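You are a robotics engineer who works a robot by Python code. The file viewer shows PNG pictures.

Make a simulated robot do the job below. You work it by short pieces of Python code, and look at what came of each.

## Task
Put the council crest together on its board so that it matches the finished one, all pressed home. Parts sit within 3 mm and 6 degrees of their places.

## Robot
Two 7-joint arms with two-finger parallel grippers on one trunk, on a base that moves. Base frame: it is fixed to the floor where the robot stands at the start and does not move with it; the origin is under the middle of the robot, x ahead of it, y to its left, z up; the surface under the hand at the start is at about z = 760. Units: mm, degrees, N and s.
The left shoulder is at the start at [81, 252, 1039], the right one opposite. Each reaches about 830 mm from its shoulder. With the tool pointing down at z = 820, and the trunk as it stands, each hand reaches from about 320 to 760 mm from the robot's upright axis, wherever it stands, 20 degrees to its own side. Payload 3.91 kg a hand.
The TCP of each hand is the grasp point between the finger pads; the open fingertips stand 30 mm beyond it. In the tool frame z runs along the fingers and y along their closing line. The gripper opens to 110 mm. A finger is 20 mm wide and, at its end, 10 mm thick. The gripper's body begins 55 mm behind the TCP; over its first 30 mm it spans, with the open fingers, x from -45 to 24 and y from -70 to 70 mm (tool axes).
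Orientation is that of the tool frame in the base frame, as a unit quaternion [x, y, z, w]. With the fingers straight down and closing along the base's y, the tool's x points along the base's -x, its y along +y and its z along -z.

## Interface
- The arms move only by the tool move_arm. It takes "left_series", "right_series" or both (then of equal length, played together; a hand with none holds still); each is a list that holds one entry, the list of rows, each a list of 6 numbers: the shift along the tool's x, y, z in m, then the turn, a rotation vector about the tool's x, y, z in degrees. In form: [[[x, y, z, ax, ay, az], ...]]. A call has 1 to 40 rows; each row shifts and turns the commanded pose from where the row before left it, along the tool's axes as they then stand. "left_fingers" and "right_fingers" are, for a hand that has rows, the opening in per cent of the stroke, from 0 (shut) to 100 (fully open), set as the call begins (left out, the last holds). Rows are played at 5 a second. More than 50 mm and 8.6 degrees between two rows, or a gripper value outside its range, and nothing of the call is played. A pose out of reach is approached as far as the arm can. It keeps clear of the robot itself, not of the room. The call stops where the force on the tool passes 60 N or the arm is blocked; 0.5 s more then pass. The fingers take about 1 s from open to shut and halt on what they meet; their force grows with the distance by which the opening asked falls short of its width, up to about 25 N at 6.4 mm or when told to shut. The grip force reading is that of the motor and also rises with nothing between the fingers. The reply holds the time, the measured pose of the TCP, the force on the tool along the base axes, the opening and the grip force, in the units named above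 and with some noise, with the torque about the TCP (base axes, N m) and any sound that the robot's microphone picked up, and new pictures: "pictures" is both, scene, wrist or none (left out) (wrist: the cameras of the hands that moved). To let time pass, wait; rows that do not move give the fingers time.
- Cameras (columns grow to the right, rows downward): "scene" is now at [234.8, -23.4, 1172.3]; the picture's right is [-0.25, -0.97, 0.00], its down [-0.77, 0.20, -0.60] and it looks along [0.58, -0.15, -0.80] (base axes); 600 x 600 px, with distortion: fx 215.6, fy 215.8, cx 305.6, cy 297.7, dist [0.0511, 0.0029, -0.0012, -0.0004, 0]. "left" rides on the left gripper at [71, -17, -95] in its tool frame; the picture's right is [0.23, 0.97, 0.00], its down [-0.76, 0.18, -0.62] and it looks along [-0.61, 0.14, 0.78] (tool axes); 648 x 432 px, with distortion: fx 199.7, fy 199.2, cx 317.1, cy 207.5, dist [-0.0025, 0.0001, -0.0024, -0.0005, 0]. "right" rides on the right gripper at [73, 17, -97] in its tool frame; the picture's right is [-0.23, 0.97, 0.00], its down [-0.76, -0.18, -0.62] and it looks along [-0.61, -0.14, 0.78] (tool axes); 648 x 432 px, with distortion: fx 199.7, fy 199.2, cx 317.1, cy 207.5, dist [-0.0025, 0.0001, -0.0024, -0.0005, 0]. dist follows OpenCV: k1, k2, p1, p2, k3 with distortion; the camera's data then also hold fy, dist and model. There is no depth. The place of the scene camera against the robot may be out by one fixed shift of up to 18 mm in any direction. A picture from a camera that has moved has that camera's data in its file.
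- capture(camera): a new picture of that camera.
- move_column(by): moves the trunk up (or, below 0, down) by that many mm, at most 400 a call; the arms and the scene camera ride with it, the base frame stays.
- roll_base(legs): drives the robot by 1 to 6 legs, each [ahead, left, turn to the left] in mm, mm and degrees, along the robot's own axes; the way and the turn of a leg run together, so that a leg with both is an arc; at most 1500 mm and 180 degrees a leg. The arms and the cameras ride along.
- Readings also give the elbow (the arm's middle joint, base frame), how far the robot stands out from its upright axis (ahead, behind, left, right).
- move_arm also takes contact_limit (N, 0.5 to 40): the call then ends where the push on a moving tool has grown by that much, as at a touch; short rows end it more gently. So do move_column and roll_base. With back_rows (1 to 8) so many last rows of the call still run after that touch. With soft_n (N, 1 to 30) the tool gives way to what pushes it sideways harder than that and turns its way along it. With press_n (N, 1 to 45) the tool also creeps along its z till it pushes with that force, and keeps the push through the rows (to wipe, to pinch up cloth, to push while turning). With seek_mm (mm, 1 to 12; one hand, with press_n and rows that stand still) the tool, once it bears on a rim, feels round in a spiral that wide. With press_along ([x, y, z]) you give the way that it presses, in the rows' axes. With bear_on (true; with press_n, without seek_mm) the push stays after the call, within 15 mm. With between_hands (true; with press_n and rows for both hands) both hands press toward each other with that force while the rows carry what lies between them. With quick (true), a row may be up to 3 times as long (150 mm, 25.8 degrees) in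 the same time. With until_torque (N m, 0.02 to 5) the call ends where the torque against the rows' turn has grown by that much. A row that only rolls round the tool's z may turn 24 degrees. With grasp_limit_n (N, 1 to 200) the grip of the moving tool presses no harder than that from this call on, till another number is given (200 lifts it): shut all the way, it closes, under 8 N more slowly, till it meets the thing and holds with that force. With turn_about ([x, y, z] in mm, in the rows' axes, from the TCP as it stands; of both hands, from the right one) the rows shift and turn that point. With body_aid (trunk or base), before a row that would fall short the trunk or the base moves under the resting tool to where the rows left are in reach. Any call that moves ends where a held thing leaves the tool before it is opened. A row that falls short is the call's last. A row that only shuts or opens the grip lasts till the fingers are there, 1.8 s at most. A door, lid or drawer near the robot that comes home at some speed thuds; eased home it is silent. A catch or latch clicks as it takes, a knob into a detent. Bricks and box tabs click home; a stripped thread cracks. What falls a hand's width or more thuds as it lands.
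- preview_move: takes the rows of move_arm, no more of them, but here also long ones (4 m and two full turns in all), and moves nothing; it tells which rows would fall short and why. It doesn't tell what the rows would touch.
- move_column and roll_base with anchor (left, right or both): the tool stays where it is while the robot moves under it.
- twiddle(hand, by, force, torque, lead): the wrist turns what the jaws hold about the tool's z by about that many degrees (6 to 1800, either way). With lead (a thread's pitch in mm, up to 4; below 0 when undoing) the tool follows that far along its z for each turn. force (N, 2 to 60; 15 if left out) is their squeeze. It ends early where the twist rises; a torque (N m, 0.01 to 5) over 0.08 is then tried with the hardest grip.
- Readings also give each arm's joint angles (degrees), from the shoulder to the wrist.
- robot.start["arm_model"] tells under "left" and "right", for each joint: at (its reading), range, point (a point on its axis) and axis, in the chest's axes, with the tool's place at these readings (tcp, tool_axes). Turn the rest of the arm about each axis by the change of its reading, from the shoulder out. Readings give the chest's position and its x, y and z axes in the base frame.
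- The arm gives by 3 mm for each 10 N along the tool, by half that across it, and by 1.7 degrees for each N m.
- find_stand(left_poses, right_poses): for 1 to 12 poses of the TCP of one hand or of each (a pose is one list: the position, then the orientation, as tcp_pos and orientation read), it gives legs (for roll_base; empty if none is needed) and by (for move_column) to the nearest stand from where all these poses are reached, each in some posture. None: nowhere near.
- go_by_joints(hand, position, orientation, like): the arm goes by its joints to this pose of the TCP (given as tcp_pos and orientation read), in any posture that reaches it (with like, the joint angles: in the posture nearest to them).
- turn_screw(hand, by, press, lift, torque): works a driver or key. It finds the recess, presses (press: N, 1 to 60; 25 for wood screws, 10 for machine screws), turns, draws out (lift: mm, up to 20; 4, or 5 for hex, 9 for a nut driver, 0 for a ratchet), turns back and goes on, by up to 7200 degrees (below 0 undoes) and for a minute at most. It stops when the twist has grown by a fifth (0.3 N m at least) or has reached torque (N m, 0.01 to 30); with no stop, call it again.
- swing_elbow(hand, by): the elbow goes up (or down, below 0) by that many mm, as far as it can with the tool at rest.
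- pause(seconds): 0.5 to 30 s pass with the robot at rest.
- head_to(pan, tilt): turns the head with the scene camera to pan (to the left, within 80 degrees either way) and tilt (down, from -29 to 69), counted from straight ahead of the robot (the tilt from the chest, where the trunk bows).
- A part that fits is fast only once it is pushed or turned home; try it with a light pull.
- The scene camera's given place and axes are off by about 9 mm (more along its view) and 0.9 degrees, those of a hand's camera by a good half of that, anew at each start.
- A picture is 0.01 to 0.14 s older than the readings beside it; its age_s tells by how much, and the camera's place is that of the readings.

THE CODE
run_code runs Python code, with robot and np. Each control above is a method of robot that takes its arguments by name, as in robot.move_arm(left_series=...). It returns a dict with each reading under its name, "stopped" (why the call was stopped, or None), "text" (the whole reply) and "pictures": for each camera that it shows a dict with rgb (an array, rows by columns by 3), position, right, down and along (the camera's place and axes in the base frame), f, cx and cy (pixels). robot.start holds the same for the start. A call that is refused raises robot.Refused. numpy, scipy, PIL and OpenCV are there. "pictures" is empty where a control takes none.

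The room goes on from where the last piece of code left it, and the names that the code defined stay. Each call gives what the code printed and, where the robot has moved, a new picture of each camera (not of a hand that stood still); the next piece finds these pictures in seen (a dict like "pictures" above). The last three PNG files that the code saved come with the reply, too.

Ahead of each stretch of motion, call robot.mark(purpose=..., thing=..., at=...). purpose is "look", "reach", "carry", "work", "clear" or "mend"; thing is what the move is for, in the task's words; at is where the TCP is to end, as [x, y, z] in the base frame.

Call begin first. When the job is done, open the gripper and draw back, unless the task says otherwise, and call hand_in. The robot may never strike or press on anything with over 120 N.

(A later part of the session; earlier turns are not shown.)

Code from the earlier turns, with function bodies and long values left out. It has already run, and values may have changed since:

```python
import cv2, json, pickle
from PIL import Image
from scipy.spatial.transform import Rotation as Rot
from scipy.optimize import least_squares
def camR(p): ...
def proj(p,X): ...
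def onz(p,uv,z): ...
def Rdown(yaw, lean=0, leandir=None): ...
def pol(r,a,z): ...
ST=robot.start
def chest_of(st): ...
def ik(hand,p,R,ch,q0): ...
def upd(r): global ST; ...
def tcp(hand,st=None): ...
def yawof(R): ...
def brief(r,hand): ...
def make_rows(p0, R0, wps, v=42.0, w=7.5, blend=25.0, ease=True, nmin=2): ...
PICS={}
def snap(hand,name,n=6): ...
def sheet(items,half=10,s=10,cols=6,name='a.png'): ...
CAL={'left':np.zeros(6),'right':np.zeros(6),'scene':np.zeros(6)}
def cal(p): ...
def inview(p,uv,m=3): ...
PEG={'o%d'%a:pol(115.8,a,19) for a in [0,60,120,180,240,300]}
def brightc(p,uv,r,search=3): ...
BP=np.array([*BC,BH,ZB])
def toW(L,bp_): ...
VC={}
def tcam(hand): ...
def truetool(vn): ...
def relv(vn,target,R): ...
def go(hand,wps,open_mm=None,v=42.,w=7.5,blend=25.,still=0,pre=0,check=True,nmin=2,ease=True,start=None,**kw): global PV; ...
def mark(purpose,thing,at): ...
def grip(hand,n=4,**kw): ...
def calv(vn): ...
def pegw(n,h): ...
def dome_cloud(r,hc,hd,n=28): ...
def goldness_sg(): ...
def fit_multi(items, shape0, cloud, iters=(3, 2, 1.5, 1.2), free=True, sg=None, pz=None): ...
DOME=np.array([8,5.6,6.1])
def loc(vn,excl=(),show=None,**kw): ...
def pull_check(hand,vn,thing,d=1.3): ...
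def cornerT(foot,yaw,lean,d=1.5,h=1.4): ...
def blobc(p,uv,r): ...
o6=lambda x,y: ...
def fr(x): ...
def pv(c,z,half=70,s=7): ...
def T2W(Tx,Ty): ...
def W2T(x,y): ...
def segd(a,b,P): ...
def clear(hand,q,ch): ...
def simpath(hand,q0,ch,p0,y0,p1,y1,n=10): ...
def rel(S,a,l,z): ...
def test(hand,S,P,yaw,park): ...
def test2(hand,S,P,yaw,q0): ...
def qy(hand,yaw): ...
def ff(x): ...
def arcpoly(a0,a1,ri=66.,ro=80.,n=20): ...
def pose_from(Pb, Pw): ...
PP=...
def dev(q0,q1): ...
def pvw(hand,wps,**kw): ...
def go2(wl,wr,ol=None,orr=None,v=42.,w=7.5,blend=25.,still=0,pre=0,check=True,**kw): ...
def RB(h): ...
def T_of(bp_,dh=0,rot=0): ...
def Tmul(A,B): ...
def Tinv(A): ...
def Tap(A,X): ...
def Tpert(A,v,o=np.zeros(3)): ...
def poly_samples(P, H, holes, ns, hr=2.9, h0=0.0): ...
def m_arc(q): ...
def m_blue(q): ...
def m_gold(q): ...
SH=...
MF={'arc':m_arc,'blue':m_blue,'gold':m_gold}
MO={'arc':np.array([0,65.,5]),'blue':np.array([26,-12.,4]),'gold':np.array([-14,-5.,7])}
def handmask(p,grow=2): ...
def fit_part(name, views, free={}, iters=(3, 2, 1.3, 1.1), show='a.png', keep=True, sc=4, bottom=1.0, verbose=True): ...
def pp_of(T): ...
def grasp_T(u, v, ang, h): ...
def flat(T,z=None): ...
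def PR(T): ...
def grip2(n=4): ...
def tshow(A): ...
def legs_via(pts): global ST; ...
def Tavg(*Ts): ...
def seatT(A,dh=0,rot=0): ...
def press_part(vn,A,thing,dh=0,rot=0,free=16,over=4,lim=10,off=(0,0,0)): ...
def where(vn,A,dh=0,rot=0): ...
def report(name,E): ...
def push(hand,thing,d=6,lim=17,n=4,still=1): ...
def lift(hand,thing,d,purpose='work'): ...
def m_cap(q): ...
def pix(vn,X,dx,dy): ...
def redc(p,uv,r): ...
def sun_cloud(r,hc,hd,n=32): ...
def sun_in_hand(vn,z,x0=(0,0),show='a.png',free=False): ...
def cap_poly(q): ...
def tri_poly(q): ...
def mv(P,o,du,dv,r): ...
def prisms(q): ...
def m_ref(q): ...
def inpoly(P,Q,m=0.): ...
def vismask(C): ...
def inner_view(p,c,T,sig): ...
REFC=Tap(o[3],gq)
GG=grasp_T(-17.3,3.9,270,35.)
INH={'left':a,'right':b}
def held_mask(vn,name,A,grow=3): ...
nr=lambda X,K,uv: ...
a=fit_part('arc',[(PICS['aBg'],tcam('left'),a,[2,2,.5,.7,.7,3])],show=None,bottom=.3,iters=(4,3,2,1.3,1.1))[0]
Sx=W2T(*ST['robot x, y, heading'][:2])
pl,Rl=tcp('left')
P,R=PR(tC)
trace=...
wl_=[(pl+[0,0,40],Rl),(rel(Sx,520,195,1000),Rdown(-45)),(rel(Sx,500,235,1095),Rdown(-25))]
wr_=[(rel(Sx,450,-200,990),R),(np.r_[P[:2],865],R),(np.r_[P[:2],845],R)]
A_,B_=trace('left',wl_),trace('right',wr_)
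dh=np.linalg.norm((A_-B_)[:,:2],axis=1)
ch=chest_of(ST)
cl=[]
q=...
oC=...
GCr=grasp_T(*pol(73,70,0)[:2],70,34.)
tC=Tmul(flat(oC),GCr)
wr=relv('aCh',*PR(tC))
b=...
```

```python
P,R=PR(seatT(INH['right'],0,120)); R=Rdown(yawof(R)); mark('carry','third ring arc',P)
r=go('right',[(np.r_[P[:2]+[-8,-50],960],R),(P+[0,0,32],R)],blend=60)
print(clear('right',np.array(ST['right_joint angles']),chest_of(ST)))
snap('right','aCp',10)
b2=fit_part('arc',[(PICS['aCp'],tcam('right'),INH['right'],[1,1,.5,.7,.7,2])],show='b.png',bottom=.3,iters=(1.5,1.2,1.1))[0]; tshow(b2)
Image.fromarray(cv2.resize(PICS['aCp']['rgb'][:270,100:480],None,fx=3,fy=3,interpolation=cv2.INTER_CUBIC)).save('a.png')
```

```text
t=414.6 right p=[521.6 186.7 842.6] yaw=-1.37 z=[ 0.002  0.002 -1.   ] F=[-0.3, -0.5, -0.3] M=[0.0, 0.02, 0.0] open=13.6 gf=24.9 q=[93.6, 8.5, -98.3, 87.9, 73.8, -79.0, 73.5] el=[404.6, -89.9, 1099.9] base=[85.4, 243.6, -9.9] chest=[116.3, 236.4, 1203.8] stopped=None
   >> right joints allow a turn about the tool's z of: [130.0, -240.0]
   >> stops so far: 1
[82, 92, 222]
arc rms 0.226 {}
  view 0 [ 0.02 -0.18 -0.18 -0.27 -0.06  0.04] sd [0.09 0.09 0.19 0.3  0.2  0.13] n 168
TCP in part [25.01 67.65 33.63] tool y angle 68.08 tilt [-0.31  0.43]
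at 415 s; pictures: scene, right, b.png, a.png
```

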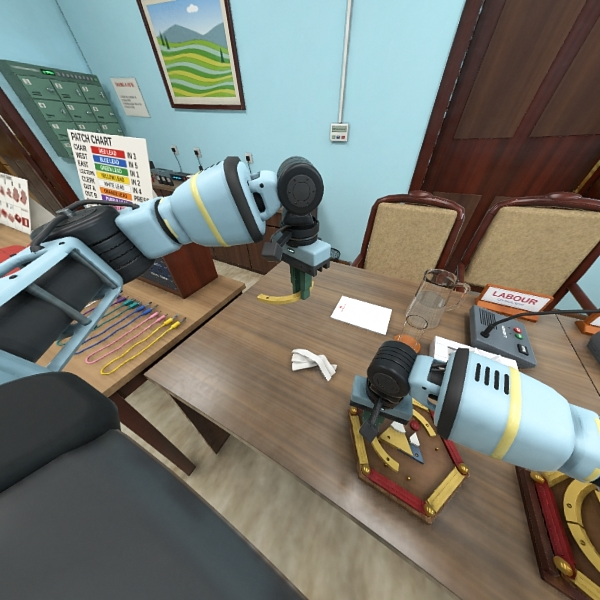

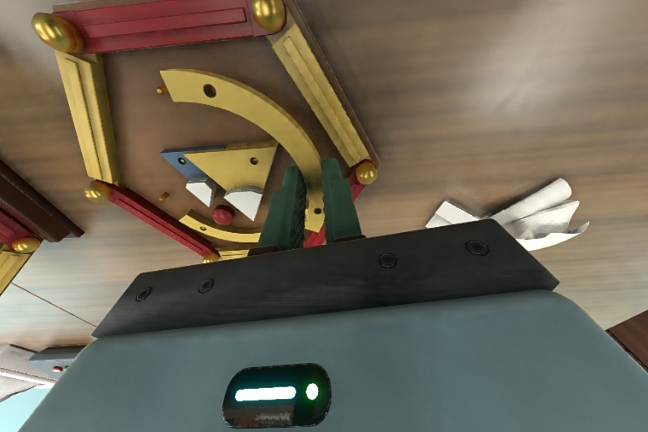

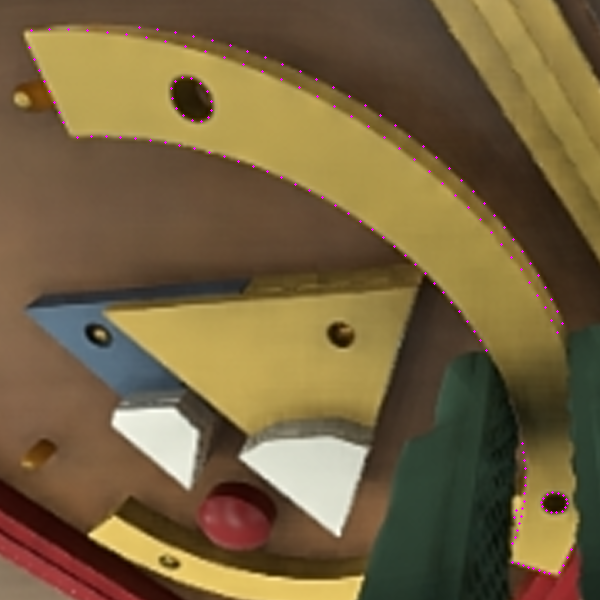

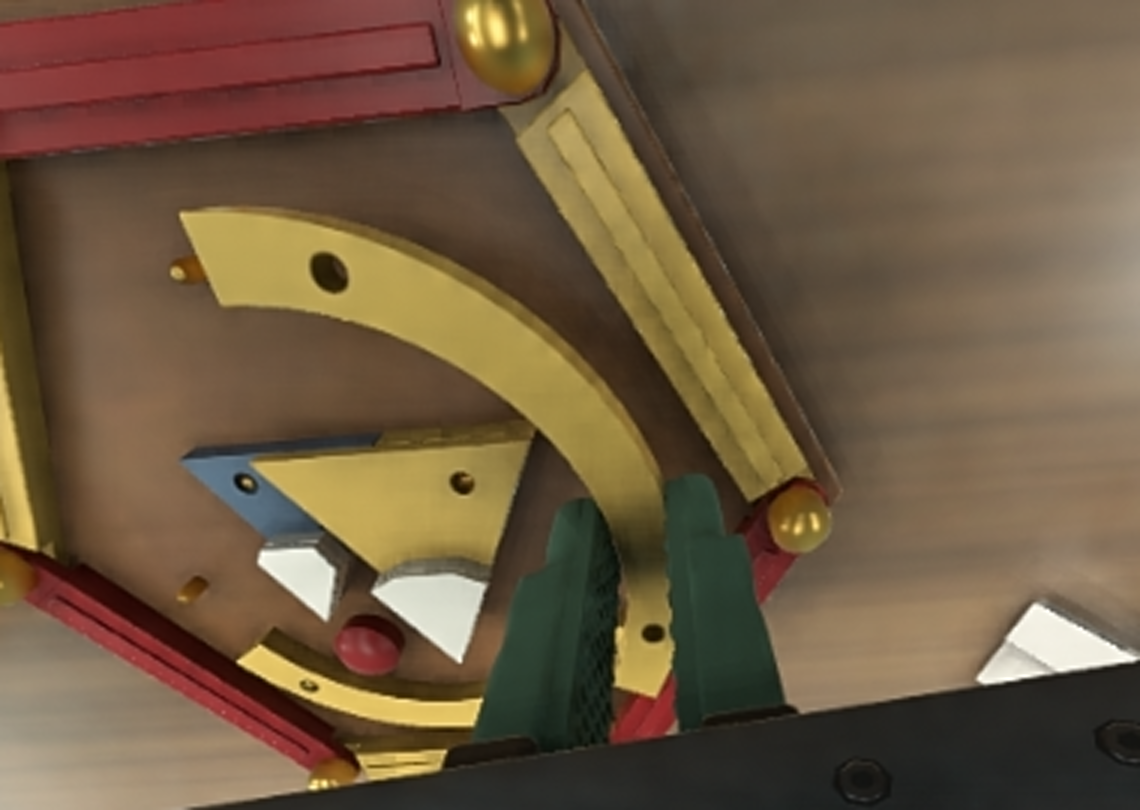

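```python
def mine_prisms(q):
    return [(mv(tri_poly(SH['gold']),MO['gold'][:2],q['gu'],q['gv'],q['gr']),0,q['hg']),(mv(tri_poly(SH['blue']),MO['blue'][:2],q['lu'],q['lv'],q['lr']),0,q['hb']),(mv(cap_poly(SH['bcap']),np.array([-14,14]),q['bu'],q['bv'],q['br']),q['hg'],q['hbc']),(mv(cap_poly(SH['scap']),np.array([24,3]),q['su'],q['sv'],q['sr']),q['hb'],q['hsc'])]
ARCS=[(90,'a')]
def m_mine(q):
    o=[]; pr_=mine_prisms(q)
    for (P,h0,h1),hol,ns in zip(pr_,[[np.add(PEG['gL'][:2],[q['gu'],q['gv']])],[np.add(PEG['bL'][:2],[q['lu'],q['lv']])],[],[]],[[40]*3,[30]*3,[22,7,12,7,22],[18,7,12,6,18]]): o.append(poly_samples(P,h1,hol,ns))
    for a0,k in ARCS:
        a=np.radians(np.linspace(a0-58.9,a0+58.9,61)); P=np.r_[np.c_[np.cos(a),np.sin(a)]*80,np.c_[np.cos(a),np.sin(a)][::-1]*66]; M=lambda P:mv(np.array(P),np.array(pol(65,a0,0)[:2]),q[k+'u'],q[k+'v'],q[k+'r'])
        o.append(poly_samples(M(P),q[k+'h'],M([pol(73,a0+s,0)[:2] for s in (-42,42)]),[1]*60+[8]+[1]*60+[8]))
    X,T,N,K=[np.concatenate([x[i] for x in o]) for i in range(4)]; k=K!=1
    return X[k],T[k],N[k],K[k]
def vis_mine(C,extra=None):
    def f(X,K,uv):
        d=C-X; d/=d[:,2:3]; ok=np.ones(len(X),bool); sunP=np.c_[np.cos(np.arange(12)*np.pi/6),np.sin(np.arange(12)*np.pi/6)]*10.5+[24,42]
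        for P,h0,h1 in mine_prisms(SH['mine'])+[(sunP,0,11)]:
            for h in np.linspace(h0+.1,h1,20):
                Q=X+d*(h-X[:,2:3]); ok&=~(inpoly(P,Q[:,:2],1.5)&(h1>X[:,2]+.6)&(h>X[:,2]))
        return ok if extra is None else ok&extra(X,K,uv)
    return f
SH['mine']=dict(gu=.1,gv=-.3,gr=0,hg=15.2,lu=0,lv=-.3,lr=-.35,hb=9.3,bu=.3,bv=.1,br=0,hbc=23.9,su=.05,sv=.2,sr=0,hsc=18.2,au=-.5,av=-.1,ar=.3,ah=9.7); MF['mine']=m_mine; MO['mine']=np.array([0,0,10.])
def mine_view(vn,sig,extra=None,c=None):
    c=c or calv(vn); T=T_of(BP); return (PICS[vn],c,T,sig,vis_mine(Tap(Tinv(T),c['position'])[0],extra))
loc('bcr',excl=('bT','bL','r48','r132','sun','gT','gL'),show=None); loc('gor',excl=('bT','bL','r48','r132','sun','gT','gL','r168'),show=None); loc('sur',excl=('bT','bL','r48','r132','sun'),show=None)
ng=lambda X,K,uv:~inpoly(tri_poly(SH['gold']),X[:,:2],1.5); nb=lambda X,K,uv:X[:,2]<22
tight=[.15,.15,.2,.05,.05,.08]
V=[mine_view('bcr',tight),mine_view('gor',tight,nb),mine_view('sur',tight,ng),mine_view('gop',tight,lambda X,K,uv:ng(X,K,uv)&held_mask('gop','gold',Tinv(GG))(X,K,uv))]
o=fit_part('mine',V,free={k:(.3 if k[-1] in 'uv' else .4) for k in SH['mine']},iters=(1.5,1.1,1.1),show='c.png')
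def loc2(vn,extra=None,show='a.png'):
    p=PICS[vn]; VC.pop(vn,None); c=cal(p)
    T=fit_part('mine',[mine_view(vn,[1.5,1.5,.7,.15,.15,.4],extra,c)],iters=(3,2,1.3,1.1),show=show)[0]
    D=Tmul(T_of(BP),Tinv(T)); c2=dict(c); Rc=camR(c)@D[0].T; c2['right'],c2['down'],c2['along']=Rc; c2['position']=Tap(D,c['position'])[0]
    v=np.r_[np.degrees(Rot.from_matrix(Rc@camR(p).T).as_rotvec()),camR(p)@(c2['position']-p['position'])]; VC[vn]=v-CAL[p['hand']]
    pc,R=truetool(vn); print('  true tool',pc.round(2),round(yawof(R),2),R.as_matrix()[:,2].round(4))
loc2('aCp',held_mask('aCp','arc',b2,1)); c=calv('aCp'); p=PICS['aCp']
for k in ['r288','r12']:
    t=proj(c,pegw(k,PEG[k][2]))[0]; print(k,t.round(2),brightc(p,t,1.5,2)[0].round(2))
report('arc',where('aCp',b2,0,120))
```

```text
['r168', 'r252', 'r288', 'r12']
bcr shift [-1.73  1.92  0.26] rot [0.01 0.07 0.27] rms 0.16 {}
  true tool [544.06 122.31 865.38] -99.8 [-0.0041 -0.0018 -1.    ]
['r252', 'r288', 'r12']
gor shift [ 0.62  0.2  -1.69] rot [-0.02 -0.03  0.08] rms 0.15 {}
  true tool [526.93 128.88 851.68] 80.32 [-3.0e-04  1.1e-03 -1.0e+00]
['r168', 'r12', 'gT', 'gL']
sur shift [ 0.55  0.67 -0.59] rot [0.   0.03 0.25] rms 0.21 {}
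  true tool [559.05  83.38 850.6 ] -39.34 [ 0.0025  0.0021 -1.    ]
mine rms 0.157 {'gu': (0.44, 0.09), 'gv': (-0.37, 0.09), 'gr': (-0.02, 0.1), 'hg': (14.88, 0.18), 'lu': (-0.09, 0.09), 'lv': (-0.44, 0.09), 'lr': (-0.38, 0.28), 'hb': (9.21, 0.28), 'bu': (0.34, 0.18), 'bv': (0.06, 0.1), 'br': (0.15, 0.28), 'hbc': (23.75, 0.33), 'su': (0.07, 0.08), 'sv': (0.25, 0.09), 'sr': (-0.23, 0.22), 'hsc': (18.32, 0.16), 'au': (-0.49, 0.09), 'av': (-0.11, 0.09), 'ar': (0.32, 0.05), 'ah': (9.69, 0.15)}
  view 0 [ 0.   -0.09 -0.54 -0.    0.01 -0.03] sd [0.09 0.08 0.18 0.05 0.05 0.06] n 306
  view 1 [ 0.04  0.09  0.06 -0.    0.01 -0.  ] sd [0.08 0.08 0.14 0.05 0.05 0.05] n 319
  view 2 [-0.01 -0.01 -0.16 -0.03  0.01  0.  ] sd [0.08 0.09 0.17 0.06 0.05 0.06] n 207
  view 3 [ 0.01 -0.04  0.3   0.02  0.01  0.04] sd [0.08 0.09 0.18 0.05 0.05 0.06] n 210
mine rms 0.179 {}
  view 0 [ 1.82 -0.76  1.13 -0.17 -0.01 -0.4 ] sd [0.11 0.11 0.18 0.07 0.08 0.06] n 319
  true tool [520.43 188.49 841.33] -1.11 [ 0.0056 -0.0011 -1.    ]
r288 [159.28  90.2 ] [158.44  90.54]
r12 [160.69 198.91] [160.18 199.  ]
arc off its seat (u,v,h) [ 0.26  2.74 30.79] turn [-0.6  -0.59  0.51]
at 415 s; pictures: c.png, a.png
```

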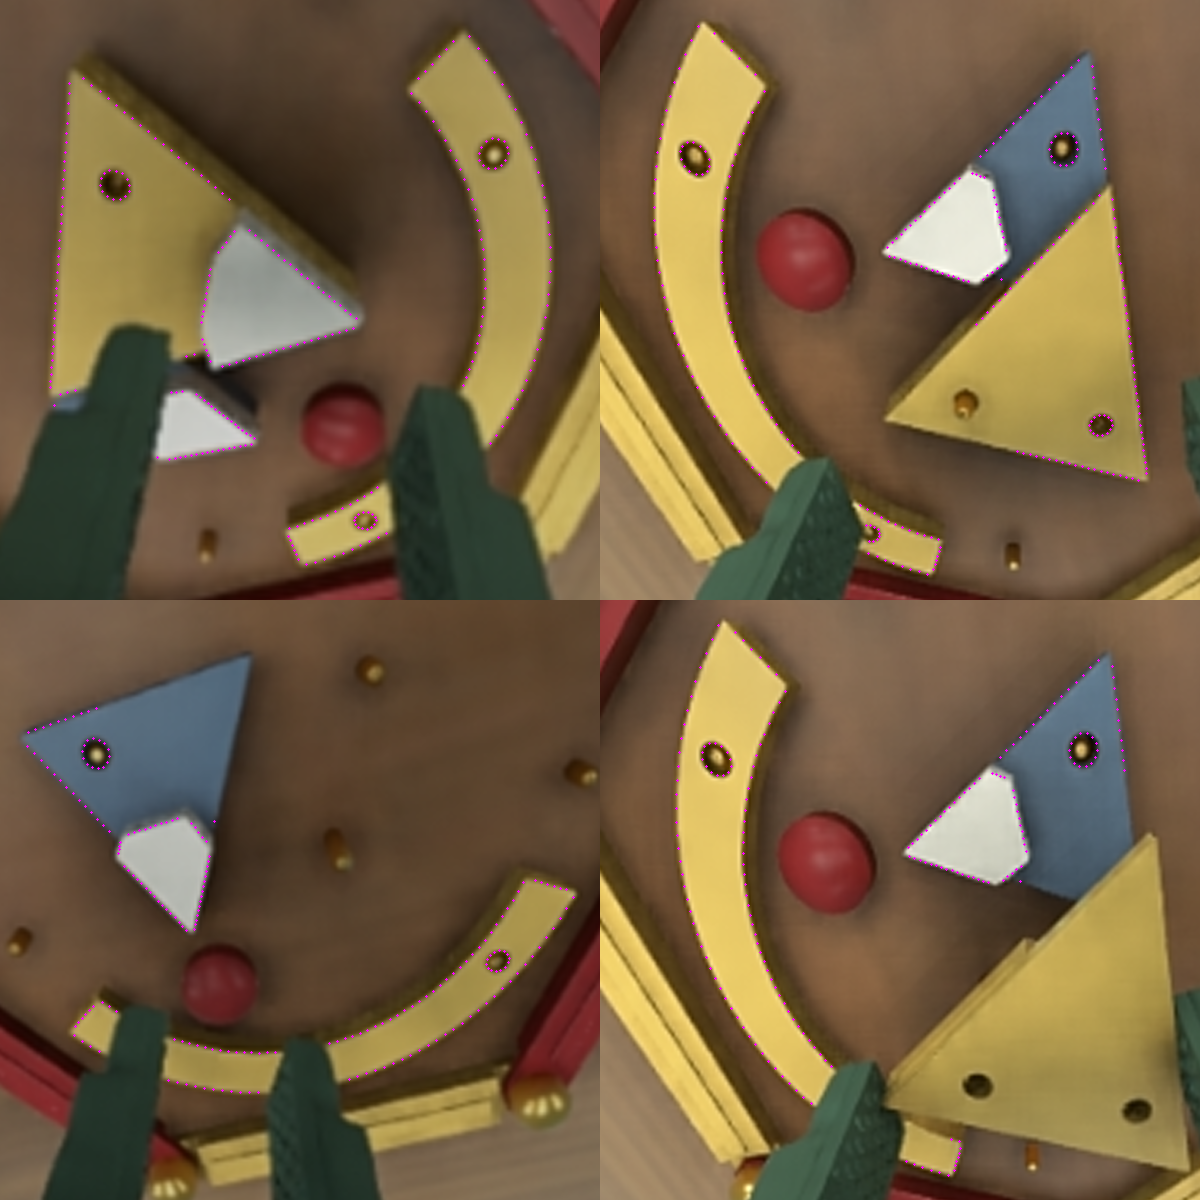

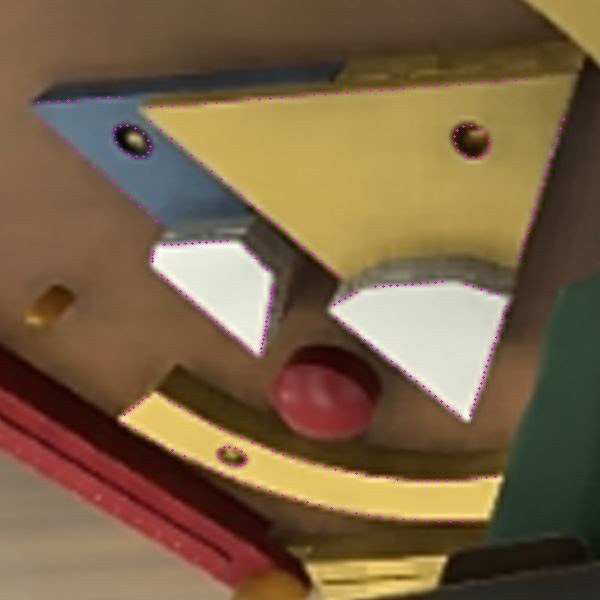

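```python
HC=10.
def cap_xy(vn,a,c=None):
    p=PICS[vn]; c=c or calv(vn); X=toW(pol(116,a,HC),BP)[0]; uv=proj(c,X+dome_cloud(*DOME)); hm=handmask(p)
    if not inview(p,uv,4).all() or hm[np.round(uv[:,1]).astype(int),np.round(uv[:,0]).astype(int)].mean()>.02: return None
    sh,P,outl,e=fit_multi([(p,c,X,np.eye(3),None)],DOME+[.1,0,.1],dome_cloud,iters=(2.5,2,1.3,1.2),free=False,sg=goldness_sg())
    return P[0],outl[0],e
it=[]
for vn in ['aAp','aAr','scp','sci','sup','gop','goi','gor','bcp','bcj','bcr','aCp']:
    row={}
    for a in range(0,360,60):
        o=cap_xy(vn,a)
        if o is None: continue
        d=Tap(Tinv(T_of(BP)),o[0])[0][:2]-pol(116,a,0)[:2]; cp=Tap(Tinv(T_of(BP)),calv(vn)['position'])[0]; w=(np.array(pol(116,a,0))-cp); row[a]=(d.round(1).tolist(),(w[:2]/-w[2]).round(1).tolist())
        if vn in('aCp','bcr','gor'): it.append((vn+str(a),PICS[vn],o[1].mean(0),o[1]))
    print(vn,row)
sheet(it,28,4,6,'a.png')
```

```text
aAp {120: ([-0.5, 0.1], [0.0, 0.1]), 240: ([0.0, -0.9], [0.0, -1.1])}
aAr {120: ([0.5, 0.1], [0.0, 0.1]), 240: ([0.1, -0.9], [0.0, -1.1]), 300: ([0.3, -0.7], [0.7, -1.1])}
scp {60: ([-0.6, 0.4], [-0.2, 0.7]), 300: ([-0.7, -0.8], [-0.2, -0.6])}
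sci {60: ([-0.3, 0.5], [-0.2, 0.8]), 300: ([-0.6, -1.0], [-0.2, -0.7])}
sup {0: ([0.5, 0.3], [0.7, 0.2]), 120: ([-0.1, -0.1], [-0.3, 0.8]), 180: ([-0.8, 0.4], [-0.7, 0.2])}
gop {60: ([-0.3, 0.7], [0.1, 0.7]), 240: ([-0.4, -0.5], [-0.6, -0.5])}
goi {60: ([-0.1, 0.4], [0.1, 0.9]), 240: ([-0.7, -0.5], [-0.8, -0.7])}
gor {60: ([-0.0, 0.4], [0.0, 0.7]), 240: ([-0.6, -0.5], [-0.6, -0.5])}
bcp {120: ([0.3, 0.1], [0.2, 0.6]), 240: ([0.2, -0.2], [0.2, -0.6]), 300: ([0.4, -0.2], [0.9, -0.6])}
bcj {120: ([0.3, 0.4], [0.3, 0.6]), 240: ([0.3, -0.6], [0.3, -0.7])}
bcr {120: ([-0.0, -0.0], [0.2, 0.5]), 240: ([0.5, -0.2], [0.2, -0.5]), 300: ([0.4, -0.2], [0.8, -0.5])}
aCp {0: ([0.7, 0.6], [1.2, 0.5]), 180: ([-0.2, -1.1], [-0.2, 0.5]), 300: ([0.9, 0.4], [0.9, -0.1])}
at 415 s; pictures: a.png
```

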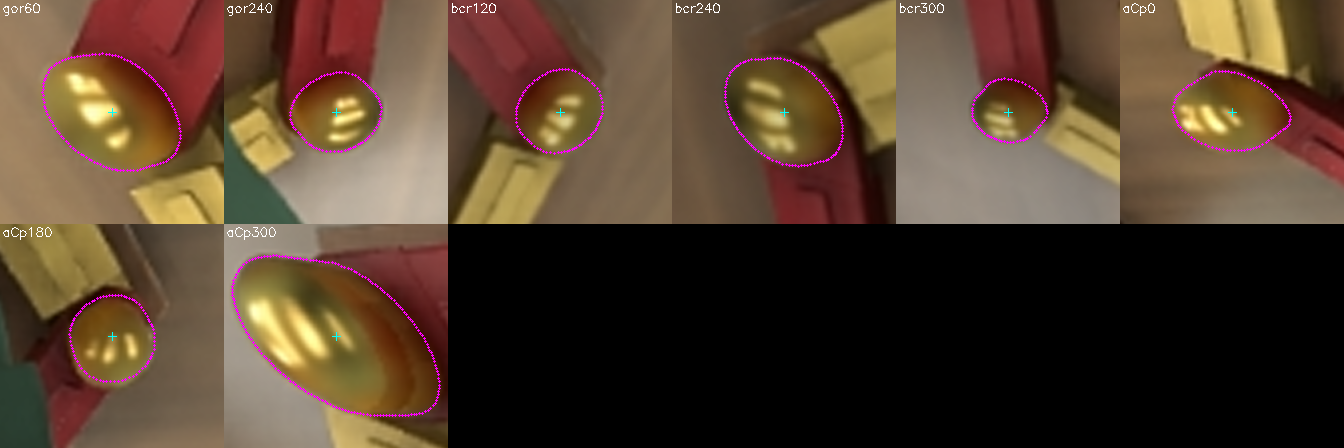

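```python
HC=10.6
def cap_xy(vn,a,sg='gold'):
    p=PICS[vn]; c=calv(vn); X=toW(pol(116,a,HC),BP)[0]; uv=proj(c,X+dome_cloud(*DOME)); hm=handmask(p); k=inview(p,uv,4)
    if k.mean()<.75 or hm[np.round(uv[k,1]).astype(int),np.round(uv[k,0]).astype(int)].mean()>.02: return None
    sh,P,outl,e=fit_multi([(p,c,X,np.eye(3),None)],DOME+[.1,0,.1],dome_cloud,iters=(2.5,2),free=False,sg=goldness_sg())
    sh,P,outl,e=fit_multi([(p,c,P[0],np.eye(3),None)],DOME+[.2,0,.3],dome_cloud,iters=(1.5,1.2,1.2),free=False)
    return Tap(Tinv(T_of(BP)),P[0])[0][:2]-pol(116,a,0)[:2],outl[0]
CO={a:[] for a in range(0,360,60)}
for vn in ['blp','bli','aAp','aAi','aAr','scp','sci','sup','sui','sur','gop','goi','gor','bcp','bcj','bcr']:
    for a in CO:
        o=cap_xy(vn,a)
        if o is not None: CO[a].append(o[0])
for a in CO: print(a,len(CO[a]),np.mean(CO[a],0).round(2),np.std(CO[a],0).round(2)); CO[a]=np.median(CO[a],0)
def refine(vn,pegs,caps=range(0,360,60),show='a.png'):
    p=PICS[vn]; c=calv(vn); Ti=Tinv(T_of(BP)); E=[((-25,-15),(0,0),.25),((25,-10),(0,0),.25),((0,20),(0,0),.25),((30,65),(0,0),.4)]; it=[]
    for k in pegs:
        t=proj(c,pegw(k,PEG[k][2]))[0]; s_=brightc(p,t,1.5,2)[0]; E.append((PEG[k][:2],Tap(Ti,onz(c,s_,BP[3]+PEG[k][2]))[0][:2]-PEG[k][:2],.5)); it.append((k,p,s_,t))
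    for a in caps:
        o=cap_xy(vn,a)
        if o is not None: E.append((pol(116,a,0)[:2],o[0]-CO[a],.35)); it.append((str(a),p,o[1].mean(0),o[1]))
    f=lambda x:np.concatenate([(np.array([x[0]-np.radians(x[2])*q[1],x[1]+np.radians(x[2])*q[0]])-d)/s for q,d,s in E])
    s=least_squares(f,np.zeros(3),loss='soft_l1'); print([(np.round(q).tolist(),np.round(d,1).tolist()) for q,d,_ in E[4:]]); print('board seen at',s.x.round(2))
    T=Tpert(T_of(BP),[s.x[0],s.x[1],0,0,0,s.x[2]]); D=Tmul(T_of(BP),Tinv(T)); Rc=camR(c)@D[0].T; pos=Tap(D,c['position'])[0]
    VC[vn]=np.r_[np.degrees(Rot.from_matrix(Rc@camR(p).T).as_rotvec()),camR(p)@(pos-p['position'])]-CAL[p['hand']]
    if show: sheet(it,28,4,6,show)
refine('aCp',['r288','r12']); report('arc',where('aCp',b2,0,120))
```

```text
0 5 [-0.85 -0.44] [0.94 0.51]
60 6 [-0.32 -0.23] [0.34 0.46]
120 11 [ 0.12 -0.25] [0.15 0.36]
180 4 [ 0.34 -0.02] [0.75 0.07]
240 8 [0.05 0.13] [0.06 0.14]
300 5 [-0.47  0.19] [0.31 0.4 ]
[([23.0, -69.0], [0.7, 0.1]), ([71.0, 15.0], [0.5, 0.1]), ([116.0, 0.0], [-2.0, -1.3]), ([-116.0, 0.0], [0.4, -0.2]), ([58.0, -100.0], [0.7, 0.1])]
board seen at [ 0.09 -0.04  0.09]
arc off its seat (u,v,h) [ 0.44  2.79 30.79] turn [-0.6  -0.59  0.42]
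at 415 s; pictures: a.png
```

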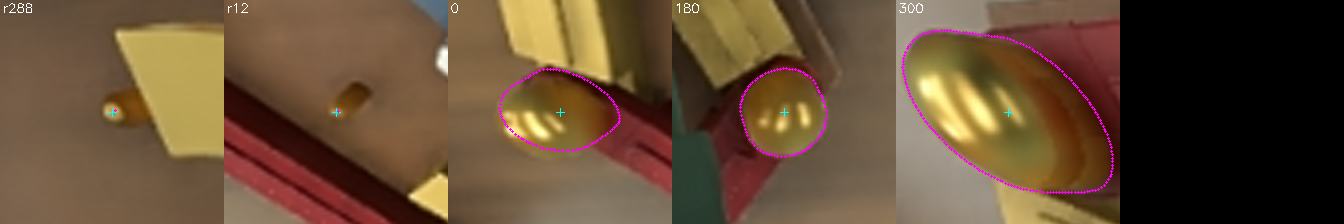

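```python
refine('aCp',['r288','r12'],caps=[180,300],show=None)
INH['right']=Tavg(INH['right'],INH['right'],b2); report('arc',where('aCp',INH['right'],0,120))
ok=press_part('aCp',INH['right'],'third ring arc',rot=120,free=12,over=5,lim=13); print(ok)
snap('right','aCi',10)
b3=fit_part('arc',[(PICS['aCi'],tcam('right'),b2,[1,1,.7,.7,.7,2])],show='b.png',bottom=.3,iters=(1.5,1.2,1.1))[0]; tshow(b3)
loc2('aCi',held_mask('aCi','arc',b3,1),show=None); report('arc',where('aCi',b3,0,120))
```

```text
[([23.0, -69.0], [0.5, 0.2]), ([71.0, 15.0], [0.5, -0.0]), ([-116.0, 0.0], [0.3, -0.0]), ([58.0, -100.0], [0.5, 0.1])]
board seen at [0.11 0.01 0.08]
arc off its seat (u,v,h) [ 0.57  3.01 30.91] turn [-0.42 -0.55  0.31]
seat [521.61 185.44 810.21] -1.59
t=417.9 right p=[523.4 183.5 810.5] yaw=-1.95 z=[-0.008  0.006 -1.   ] F=[0.7, -0.7, 11.7] M=[-0.06, 0.08, 0.0] open=13.6 gf=24.8 q=[90.3, 8.1, -99.2, 84.0, 72.0, -76.5, 71.3] el=[393.1, -86.0, 1082.4] base=[85.4, 243.6, -9.9] chest=[115.2, 236.9, 1204.2] stopped=None
   >> right joints allow a turn about the tool's z of: [140.0, -240.0]
   >> stops so far: 1
False
arc rms 0.207 {}
  view 0 [-0.06  0.06  0.06 -0.27 -0.14  0.1 ] sd [0.1  0.1  0.21 0.31 0.21 0.14] n 171
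TCP in part [25.14 67.42 33.53] tool y angle 67.98 tilt [-0.45  0.7 ]
mine rms 0.226 {}
  view 0 [ 1.04 -1.01  2.3  -0.03  0.2  -0.26] sd [0.1  0.09 0.13 0.07 0.08 0.06] n 273
  true tool [522.16 184.78 808.95] -1.59 [-0.0082  0.0023 -1.    ]
arc off its seat (u,v,h) [ 0.17 -0.85 -1.27] turn [-0.41 -0.06  0.12]
at 418 s; pictures: scene, right, b.png
```

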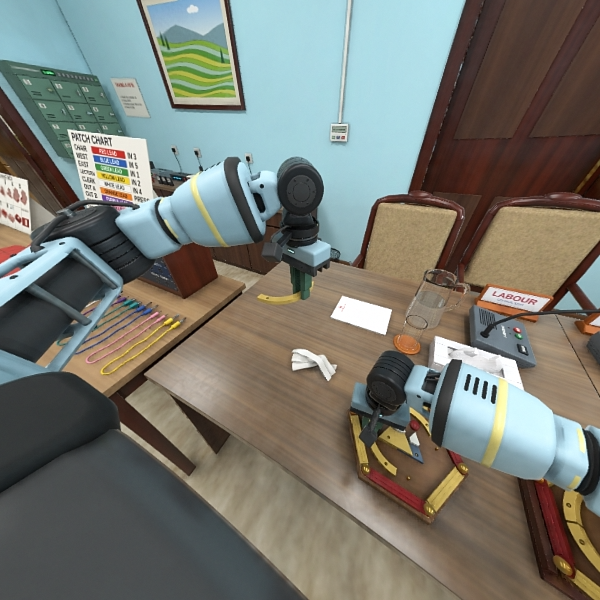

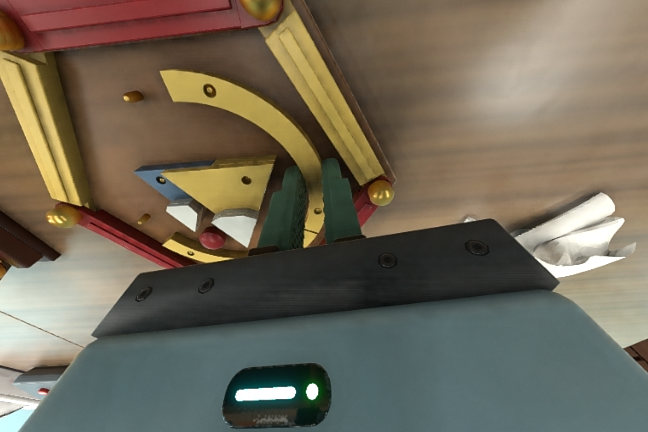

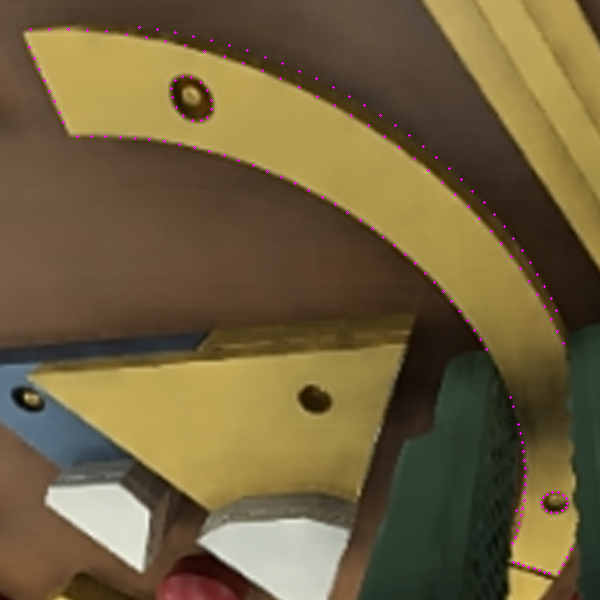

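```python
pr,Rr=tcp('right'); pc,Rc=truetool('aCi'); dxy=pr-pc
mark('work','press the third ring arc home from above',toW(pol(73,210,39.7),BP)[0])
r=go('right',[(pr+[0,0,13],Rr)],open_mm=20,pre=2,v=12)
snap('right','aCr',6)
Pm=toW(pol(73,210,39.7),BP)[0]+np.r_[dxy[:2],0]; Rm=Rdown(BP[2]+210-180-8)
r=go('right',[(Pm+[0,0,5],Rm)],open_mm=0,v=14)
print(ST['right_opening'])
if ST['right_opening']<3 and abs(ST['right_contact_force'][2])<2:
    p0,R0=tcp('right'); r=go('right',[(p0-[0,0,19],R0)],v=3,contact_limit=36,still=2); print('snap' in r['text'])
    snap('right','aCt',6)
```

```text
t=420.1 right p=[522.8 181.9 819.9] yaw=-1.95 z=[-0.01   0.006 -1.   ] F=[-0.5, -0.1, 0.4] M=[-0.05, 0.0, 0.03] open=20.0 gf=0.1 q=[90.9, 8.7, -98.5, 85.5, 72.4, -77.5, 71.9] el=[397.5, -91.3, 1082.9] base=[85.4, 243.6, -9.9] chest=[116.6, 238.4, 1204.6] stopped=None
   >> right joints allow a turn about the tool's z of: [140.0, -240.0]
   >> stops so far: 1
t=421.2 right p=[498.1 180.3 820.4] yaw=12.17 z=[-0.006 -0.003 -1.   ] F=[0.4, 0.3, 0.2] M=[0.0, -0.02, -0.02] open=0.0 gf=19.6 q=[91.5, 10.2, -100.4, 91.6, 71.2, -77.7, 62.8] el=[396.9, -99.2, 1089.0] base=[85.4, 243.6, -9.9] chest=[116.5, 238.4, 1204.6] stopped=None
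   >> right joints allow a turn about the tool's z of: [150.0, -230.0]
   >> stops so far: 1
0.0
t=423.6 right p=[498.7 183.  817.6] yaw=12.17 z=[-0.004 -0.002 -1.   ] F=[-0.3, 1.1, 2.4] M=[0.03, -0.06, -0.02] open=0.0 gf=19.6 q=[91.0, 10.0, -100.1, 91.1, 70.7, -77.8, 62.5] el=[393.0, -95.4, 1082.7] base=[85.4, 243.7, -9.9] chest=[116.2, 238.4, 1204.4] stopped=stopped in row 9 (right hand): the force on the tool changed by as much as was asked; the commanded pose now lies on the row's line, as far along as the tool got
   >> right joints allow a turn about the tool's z of: [150.0, -230.0]
   >> stops so far: 1
   >> stopped in row 9 (right hand): the force on the tool changed by as much as was asked; the commanded pose now lies on the row's line, as far along as the tool got
False
at 424 s; pictures: scene, right
```

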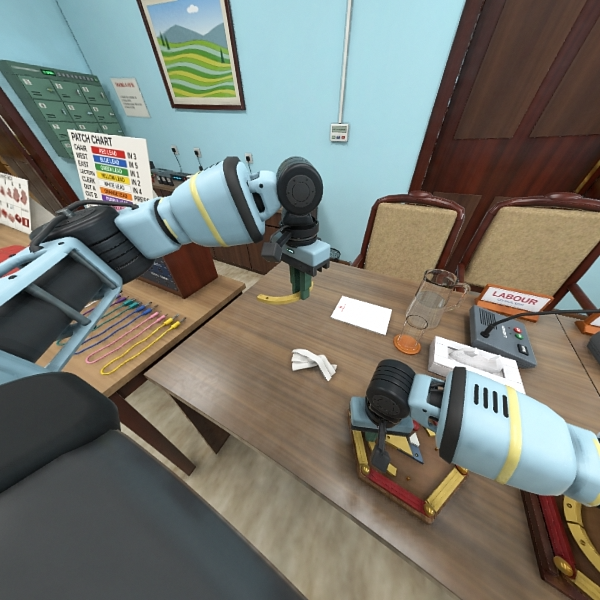

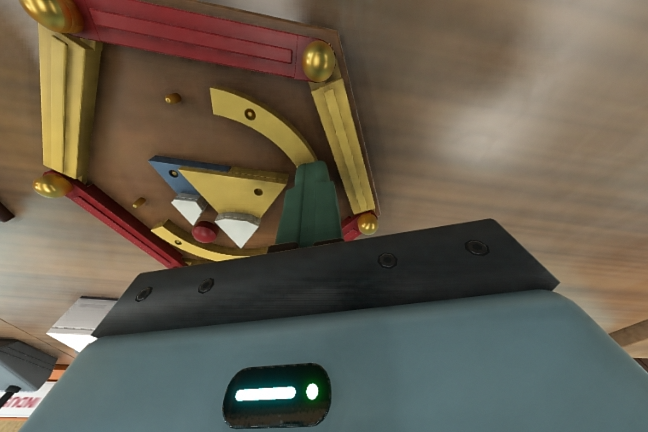

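```python
Sx=W2T(*ST['robot x, y, heading'][:2]); pr,Rr=tcp('right'); pl,Rl=tcp('left')
a2=fit_part('arc',[(PICS['K0left'],tcam('left'),INH['left'],[1,1,.5,.7,.7,2])],show=None,bottom=.3,iters=(1.5,1.2,1.1))[0]; tshow(a2)
P,R=PR(seatT(INH['left'],0,-120)); R=Rdown(yawof(R)); print(P.round(1),yawof(R))
wl_=[(rel(Sx,480,190,1070),Rdown(-22)),(np.r_[P[:2]+[10,60],930],R),(P+[0,0,32],R)]
wr_=[(pr+[0,0,50],Rr),(rel(Sx,430,-150,1050),Rdown(5)),(rel(Sx,410,-350,1100),Rdown(-10))]
n=max(len(make_rows(*tcp('left'),wl_,blend=50)),len(make_rows(*tcp('right'),wr_,blend=50)))
def trace(h,w,n,blend=50):
    p,Q=tcp(h); o=[]
    for r_ in make_rows(p,Q,w,nmin=n,blend=blend): p=p+Q.apply(np.array(r_[:3])*1000); Q=Q*Rot.from_rotvec(np.radians(r_[3:])); o.append(p)
    return np.array(o)
A_,B_=trace('left',wl_,n),trace('right',wr_,n); dh=np.linalg.norm((A_-B_)[:,:2],axis=1); print(dh.round(),(A_-B_)[:,2].round())
dr=[np.linalg.norm(REFC-(x+[0,0,z]),axis=1).min() for x in B_ for z in (-30,60)]; print('right hand to reference',round(min(dr)))
go2(wl_,wr_,blend=50,check='only')
```

```text
arc rms 0.222 {}
  view 0 [-0.02 -0.05 -0.15  0.18 -0.09 -0.05] sd [0.06 0.11 0.24 0.32 0.22 0.13] n 168
TCP in part [-24.46  67.77  33.44] tool y angle -67.79 tilt [-0.12 -0.17]
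[497.3  45.6 809.9] -17.532975505558156
[231. 210. 195. 187. 180. 172. 165. 162. 165. 175. 189. 207. 220. 226.] [ 257.  219.  168.  119.   69.   20.  -29.  -73. -108. -139. -176. -217.
 -244. -258.]
right hand to reference 85
14 every row is in reach
at 424 s; pictures: scene
```

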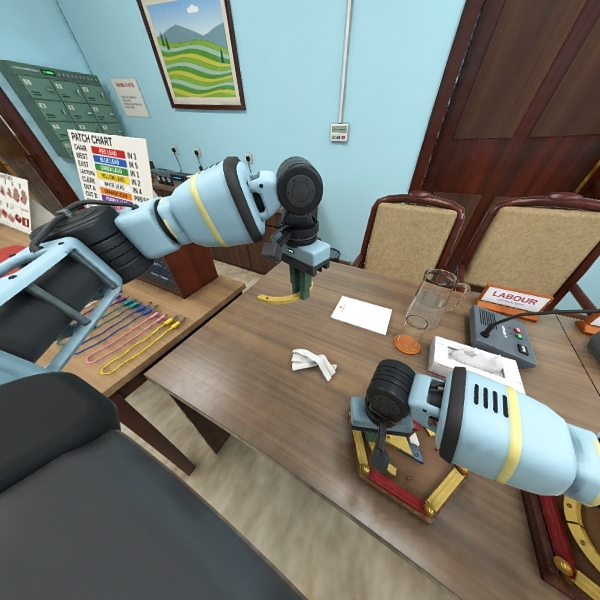

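```python
mark('clear','third ring arc',rel(Sx,410,-350,1100))
r=go('right',[(pr+[0,0,60],Rr),(rel(Sx,430,-130,1070),Rdown(5)),(rel(Sx,410,-350,1110),Rdown(-10))],blend=50,open_mm=None)
mark('carry','second ring arc',P)
r=go('left',[(np.r_[P[:2]+[10,70],940],R),(P+[0,0,32],R)],blend=60)
print(clear('left',np.array(ST['left_joint angles']),chest_of(ST)))
snap('left','aBp',10); snap('right','L0right',8)
a3=fit_part('arc',[(PICS['aBp'],tcam('left'),INH['left'],[1,1,.5,.5,.5,2])],show='b.png',bottom=.3,iters=(1.5,1.2,1.1))[0]; tshow(a3)
Image.fromarray(cv2.resize(PICS['aBp']['rgb'][:280,180:560],None,fx=3,fy=3,interpolation=cv2.INTER_CUBIC)).save('c.png')
```

```text
t=426.9 right p=[ 428.9 -173.3 1109.8] yaw=-9.64 z=[ 0.004  0.004 -1.   ] F=[0.3, 0.5, -0.2] M=[-0.01, 0.03, 0.02] open=0.0 gf=19.4 q=[115.2, 69.4, -77.7, 116.6, 99.7, -104.3, 48.3] el=[177.3, -336.2, 1217.8] base=[85.4, 243.6, -9.9] chest=[116.3, 238.4, 1205.1] stopped=None
   >> right joints allow a turn about the tool's z of: [120.0, -220.0]
   >> stops so far: 1
t=430.0 left p=[496.3  45.1 841.3] yaw=-17.49 z=[ 0.  0. -1.] F=[0.1, 0.2, -0.5] M=[0.01, -0.01, 0.03] open=13.8 gf=25.0 q=[89.8, -9.1, -94.2, 67.9, 71.8, -81.8, 71.7] el=[465.7, 346.7, 1086.3] base=[85.4, 243.6, -9.9] chest=[116.6, 238.4, 1204.6] stopped=None
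   >> left joints allow a turn about the tool's z of: [240.0, -110.0]
   >> stops so far: 1
[460, 186, 84]
arc rms 0.185 {}
  view 0 [-0.02 -0.18 -0.22 -0.07  0.24 -0.17] sd [0.06 0.11 0.22 0.29 0.21 0.12] n 168
TCP in part [-24.63  67.72  33.38] tool y angle -67.67 tilt [0.21 0.08]
at 430 s; pictures: scene, right, left, b.png, c.png
```

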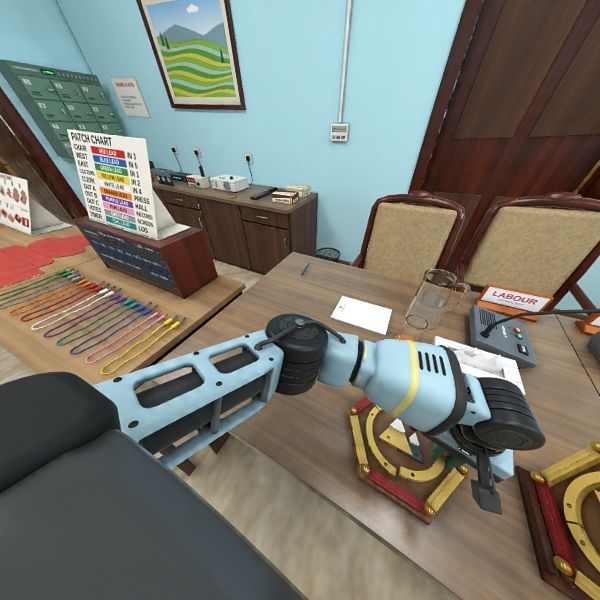

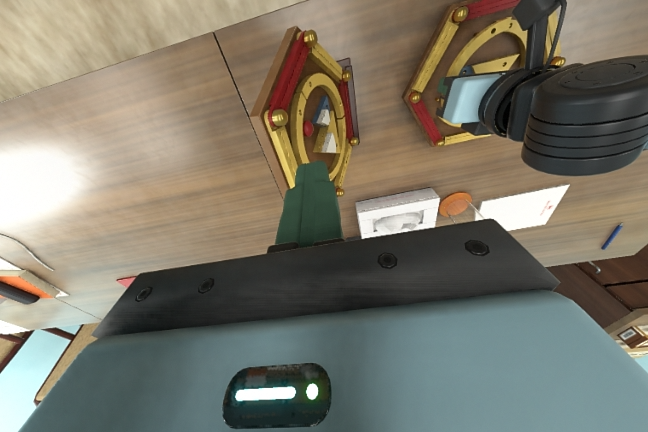

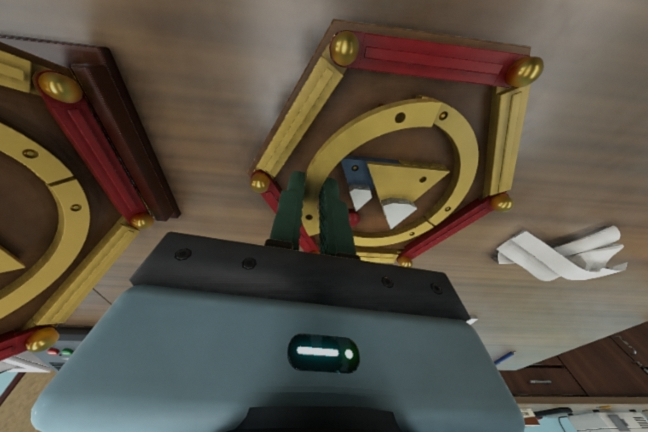

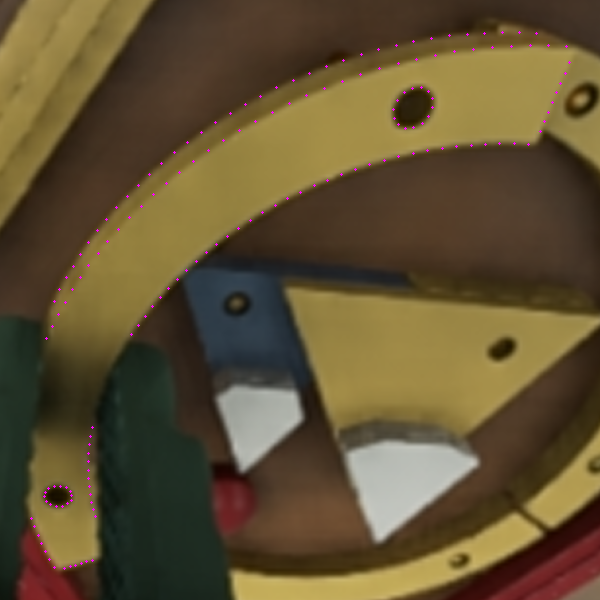

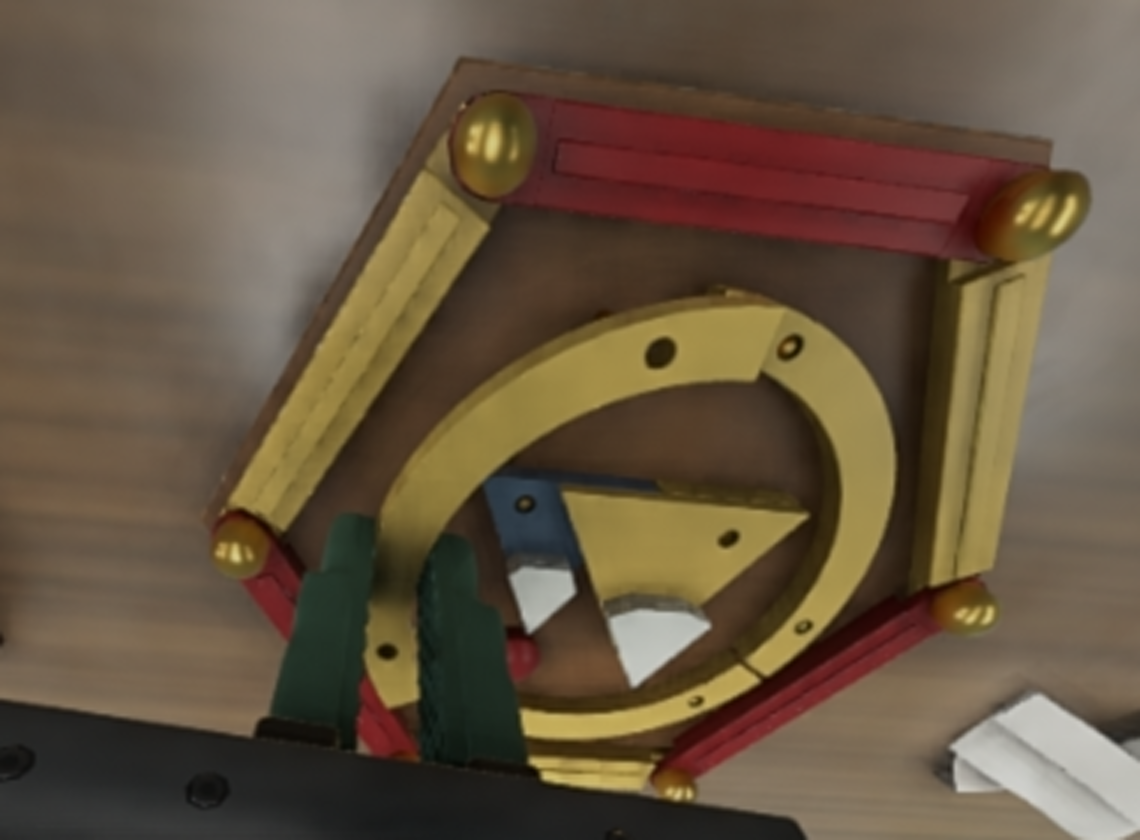

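```python
ARCS=[(90,'a'),(210,'c')]; SH['mine'].update(cu=0,cv=0,cr=0,ch=9.7)
mk=held_mask('aBp','arc',a3,1); nA=lambda X,K,uv:mk(X,K,uv)
loc2('aBp',nA,show='b.png')
o=fit_part('mine',[mine_view('aBp',[1,1,.7,.1,.1,.3],nA)],free=dict(cu=.35,cv=.35,cr=.3,ch=.2),iters=(1.3,1.1),show=None)
loc2('aBp',nA,show='b.png')
refine('aBp',['r252'],show='a.png'); INH['left']=Tavg(INH['left'],a2,a3); report('arc',where('aBp',INH['left'],0,-120))
```

```text
mine rms 0.192 {}
  view 0 [ 1.21  0.51  0.49 -0.09 -0.02 -0.21] sd [0.07 0.06 0.11 0.05 0.06 0.06] n 436
  true tool [495.7   47.16 840.02] -17.16 [ 1.e-03  9.e-04 -1.e+00]
mine rms 0.184 {'cu': (0.11, 0.19), 'cv': (0.17, 0.14), 'cr': (-0.01, 0.11), 'ch': (9.63, 0.17)}
  view 0 [ 0.11 -0.2   0.28 -0.09  0.    0.03] sd [0.09 0.12 0.18 0.07 0.07 0.07] n 436
mine rms 0.186 {}
  view 0 [ 1.31  0.31  0.76 -0.18 -0.01 -0.18] sd [0.07 0.06 0.11 0.05 0.06 0.05] n 436
  true tool [495.79  47.27 839.73] -17.2 [ 2.6e-03  4.0e-04 -1.0e+00]
[([-23.0, -69.0], [-0.2, 0.2]), ([116.0, 0.0], [-0.5, -3.3]), ([-116.0, 0.0], [3.6, -1.5]), ([-58.0, -100.0], [0.1, 0.3]), ([58.0, -100.0], [0.9, -0.3])]
board seen at [ 0.05 -0.08  0.01]
arc off its seat (u,v,h) [ 2.15 -0.37 29.64] turn [-0.08  0.12  0.25]
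at 430 s; pictures: b.png, a.png
```

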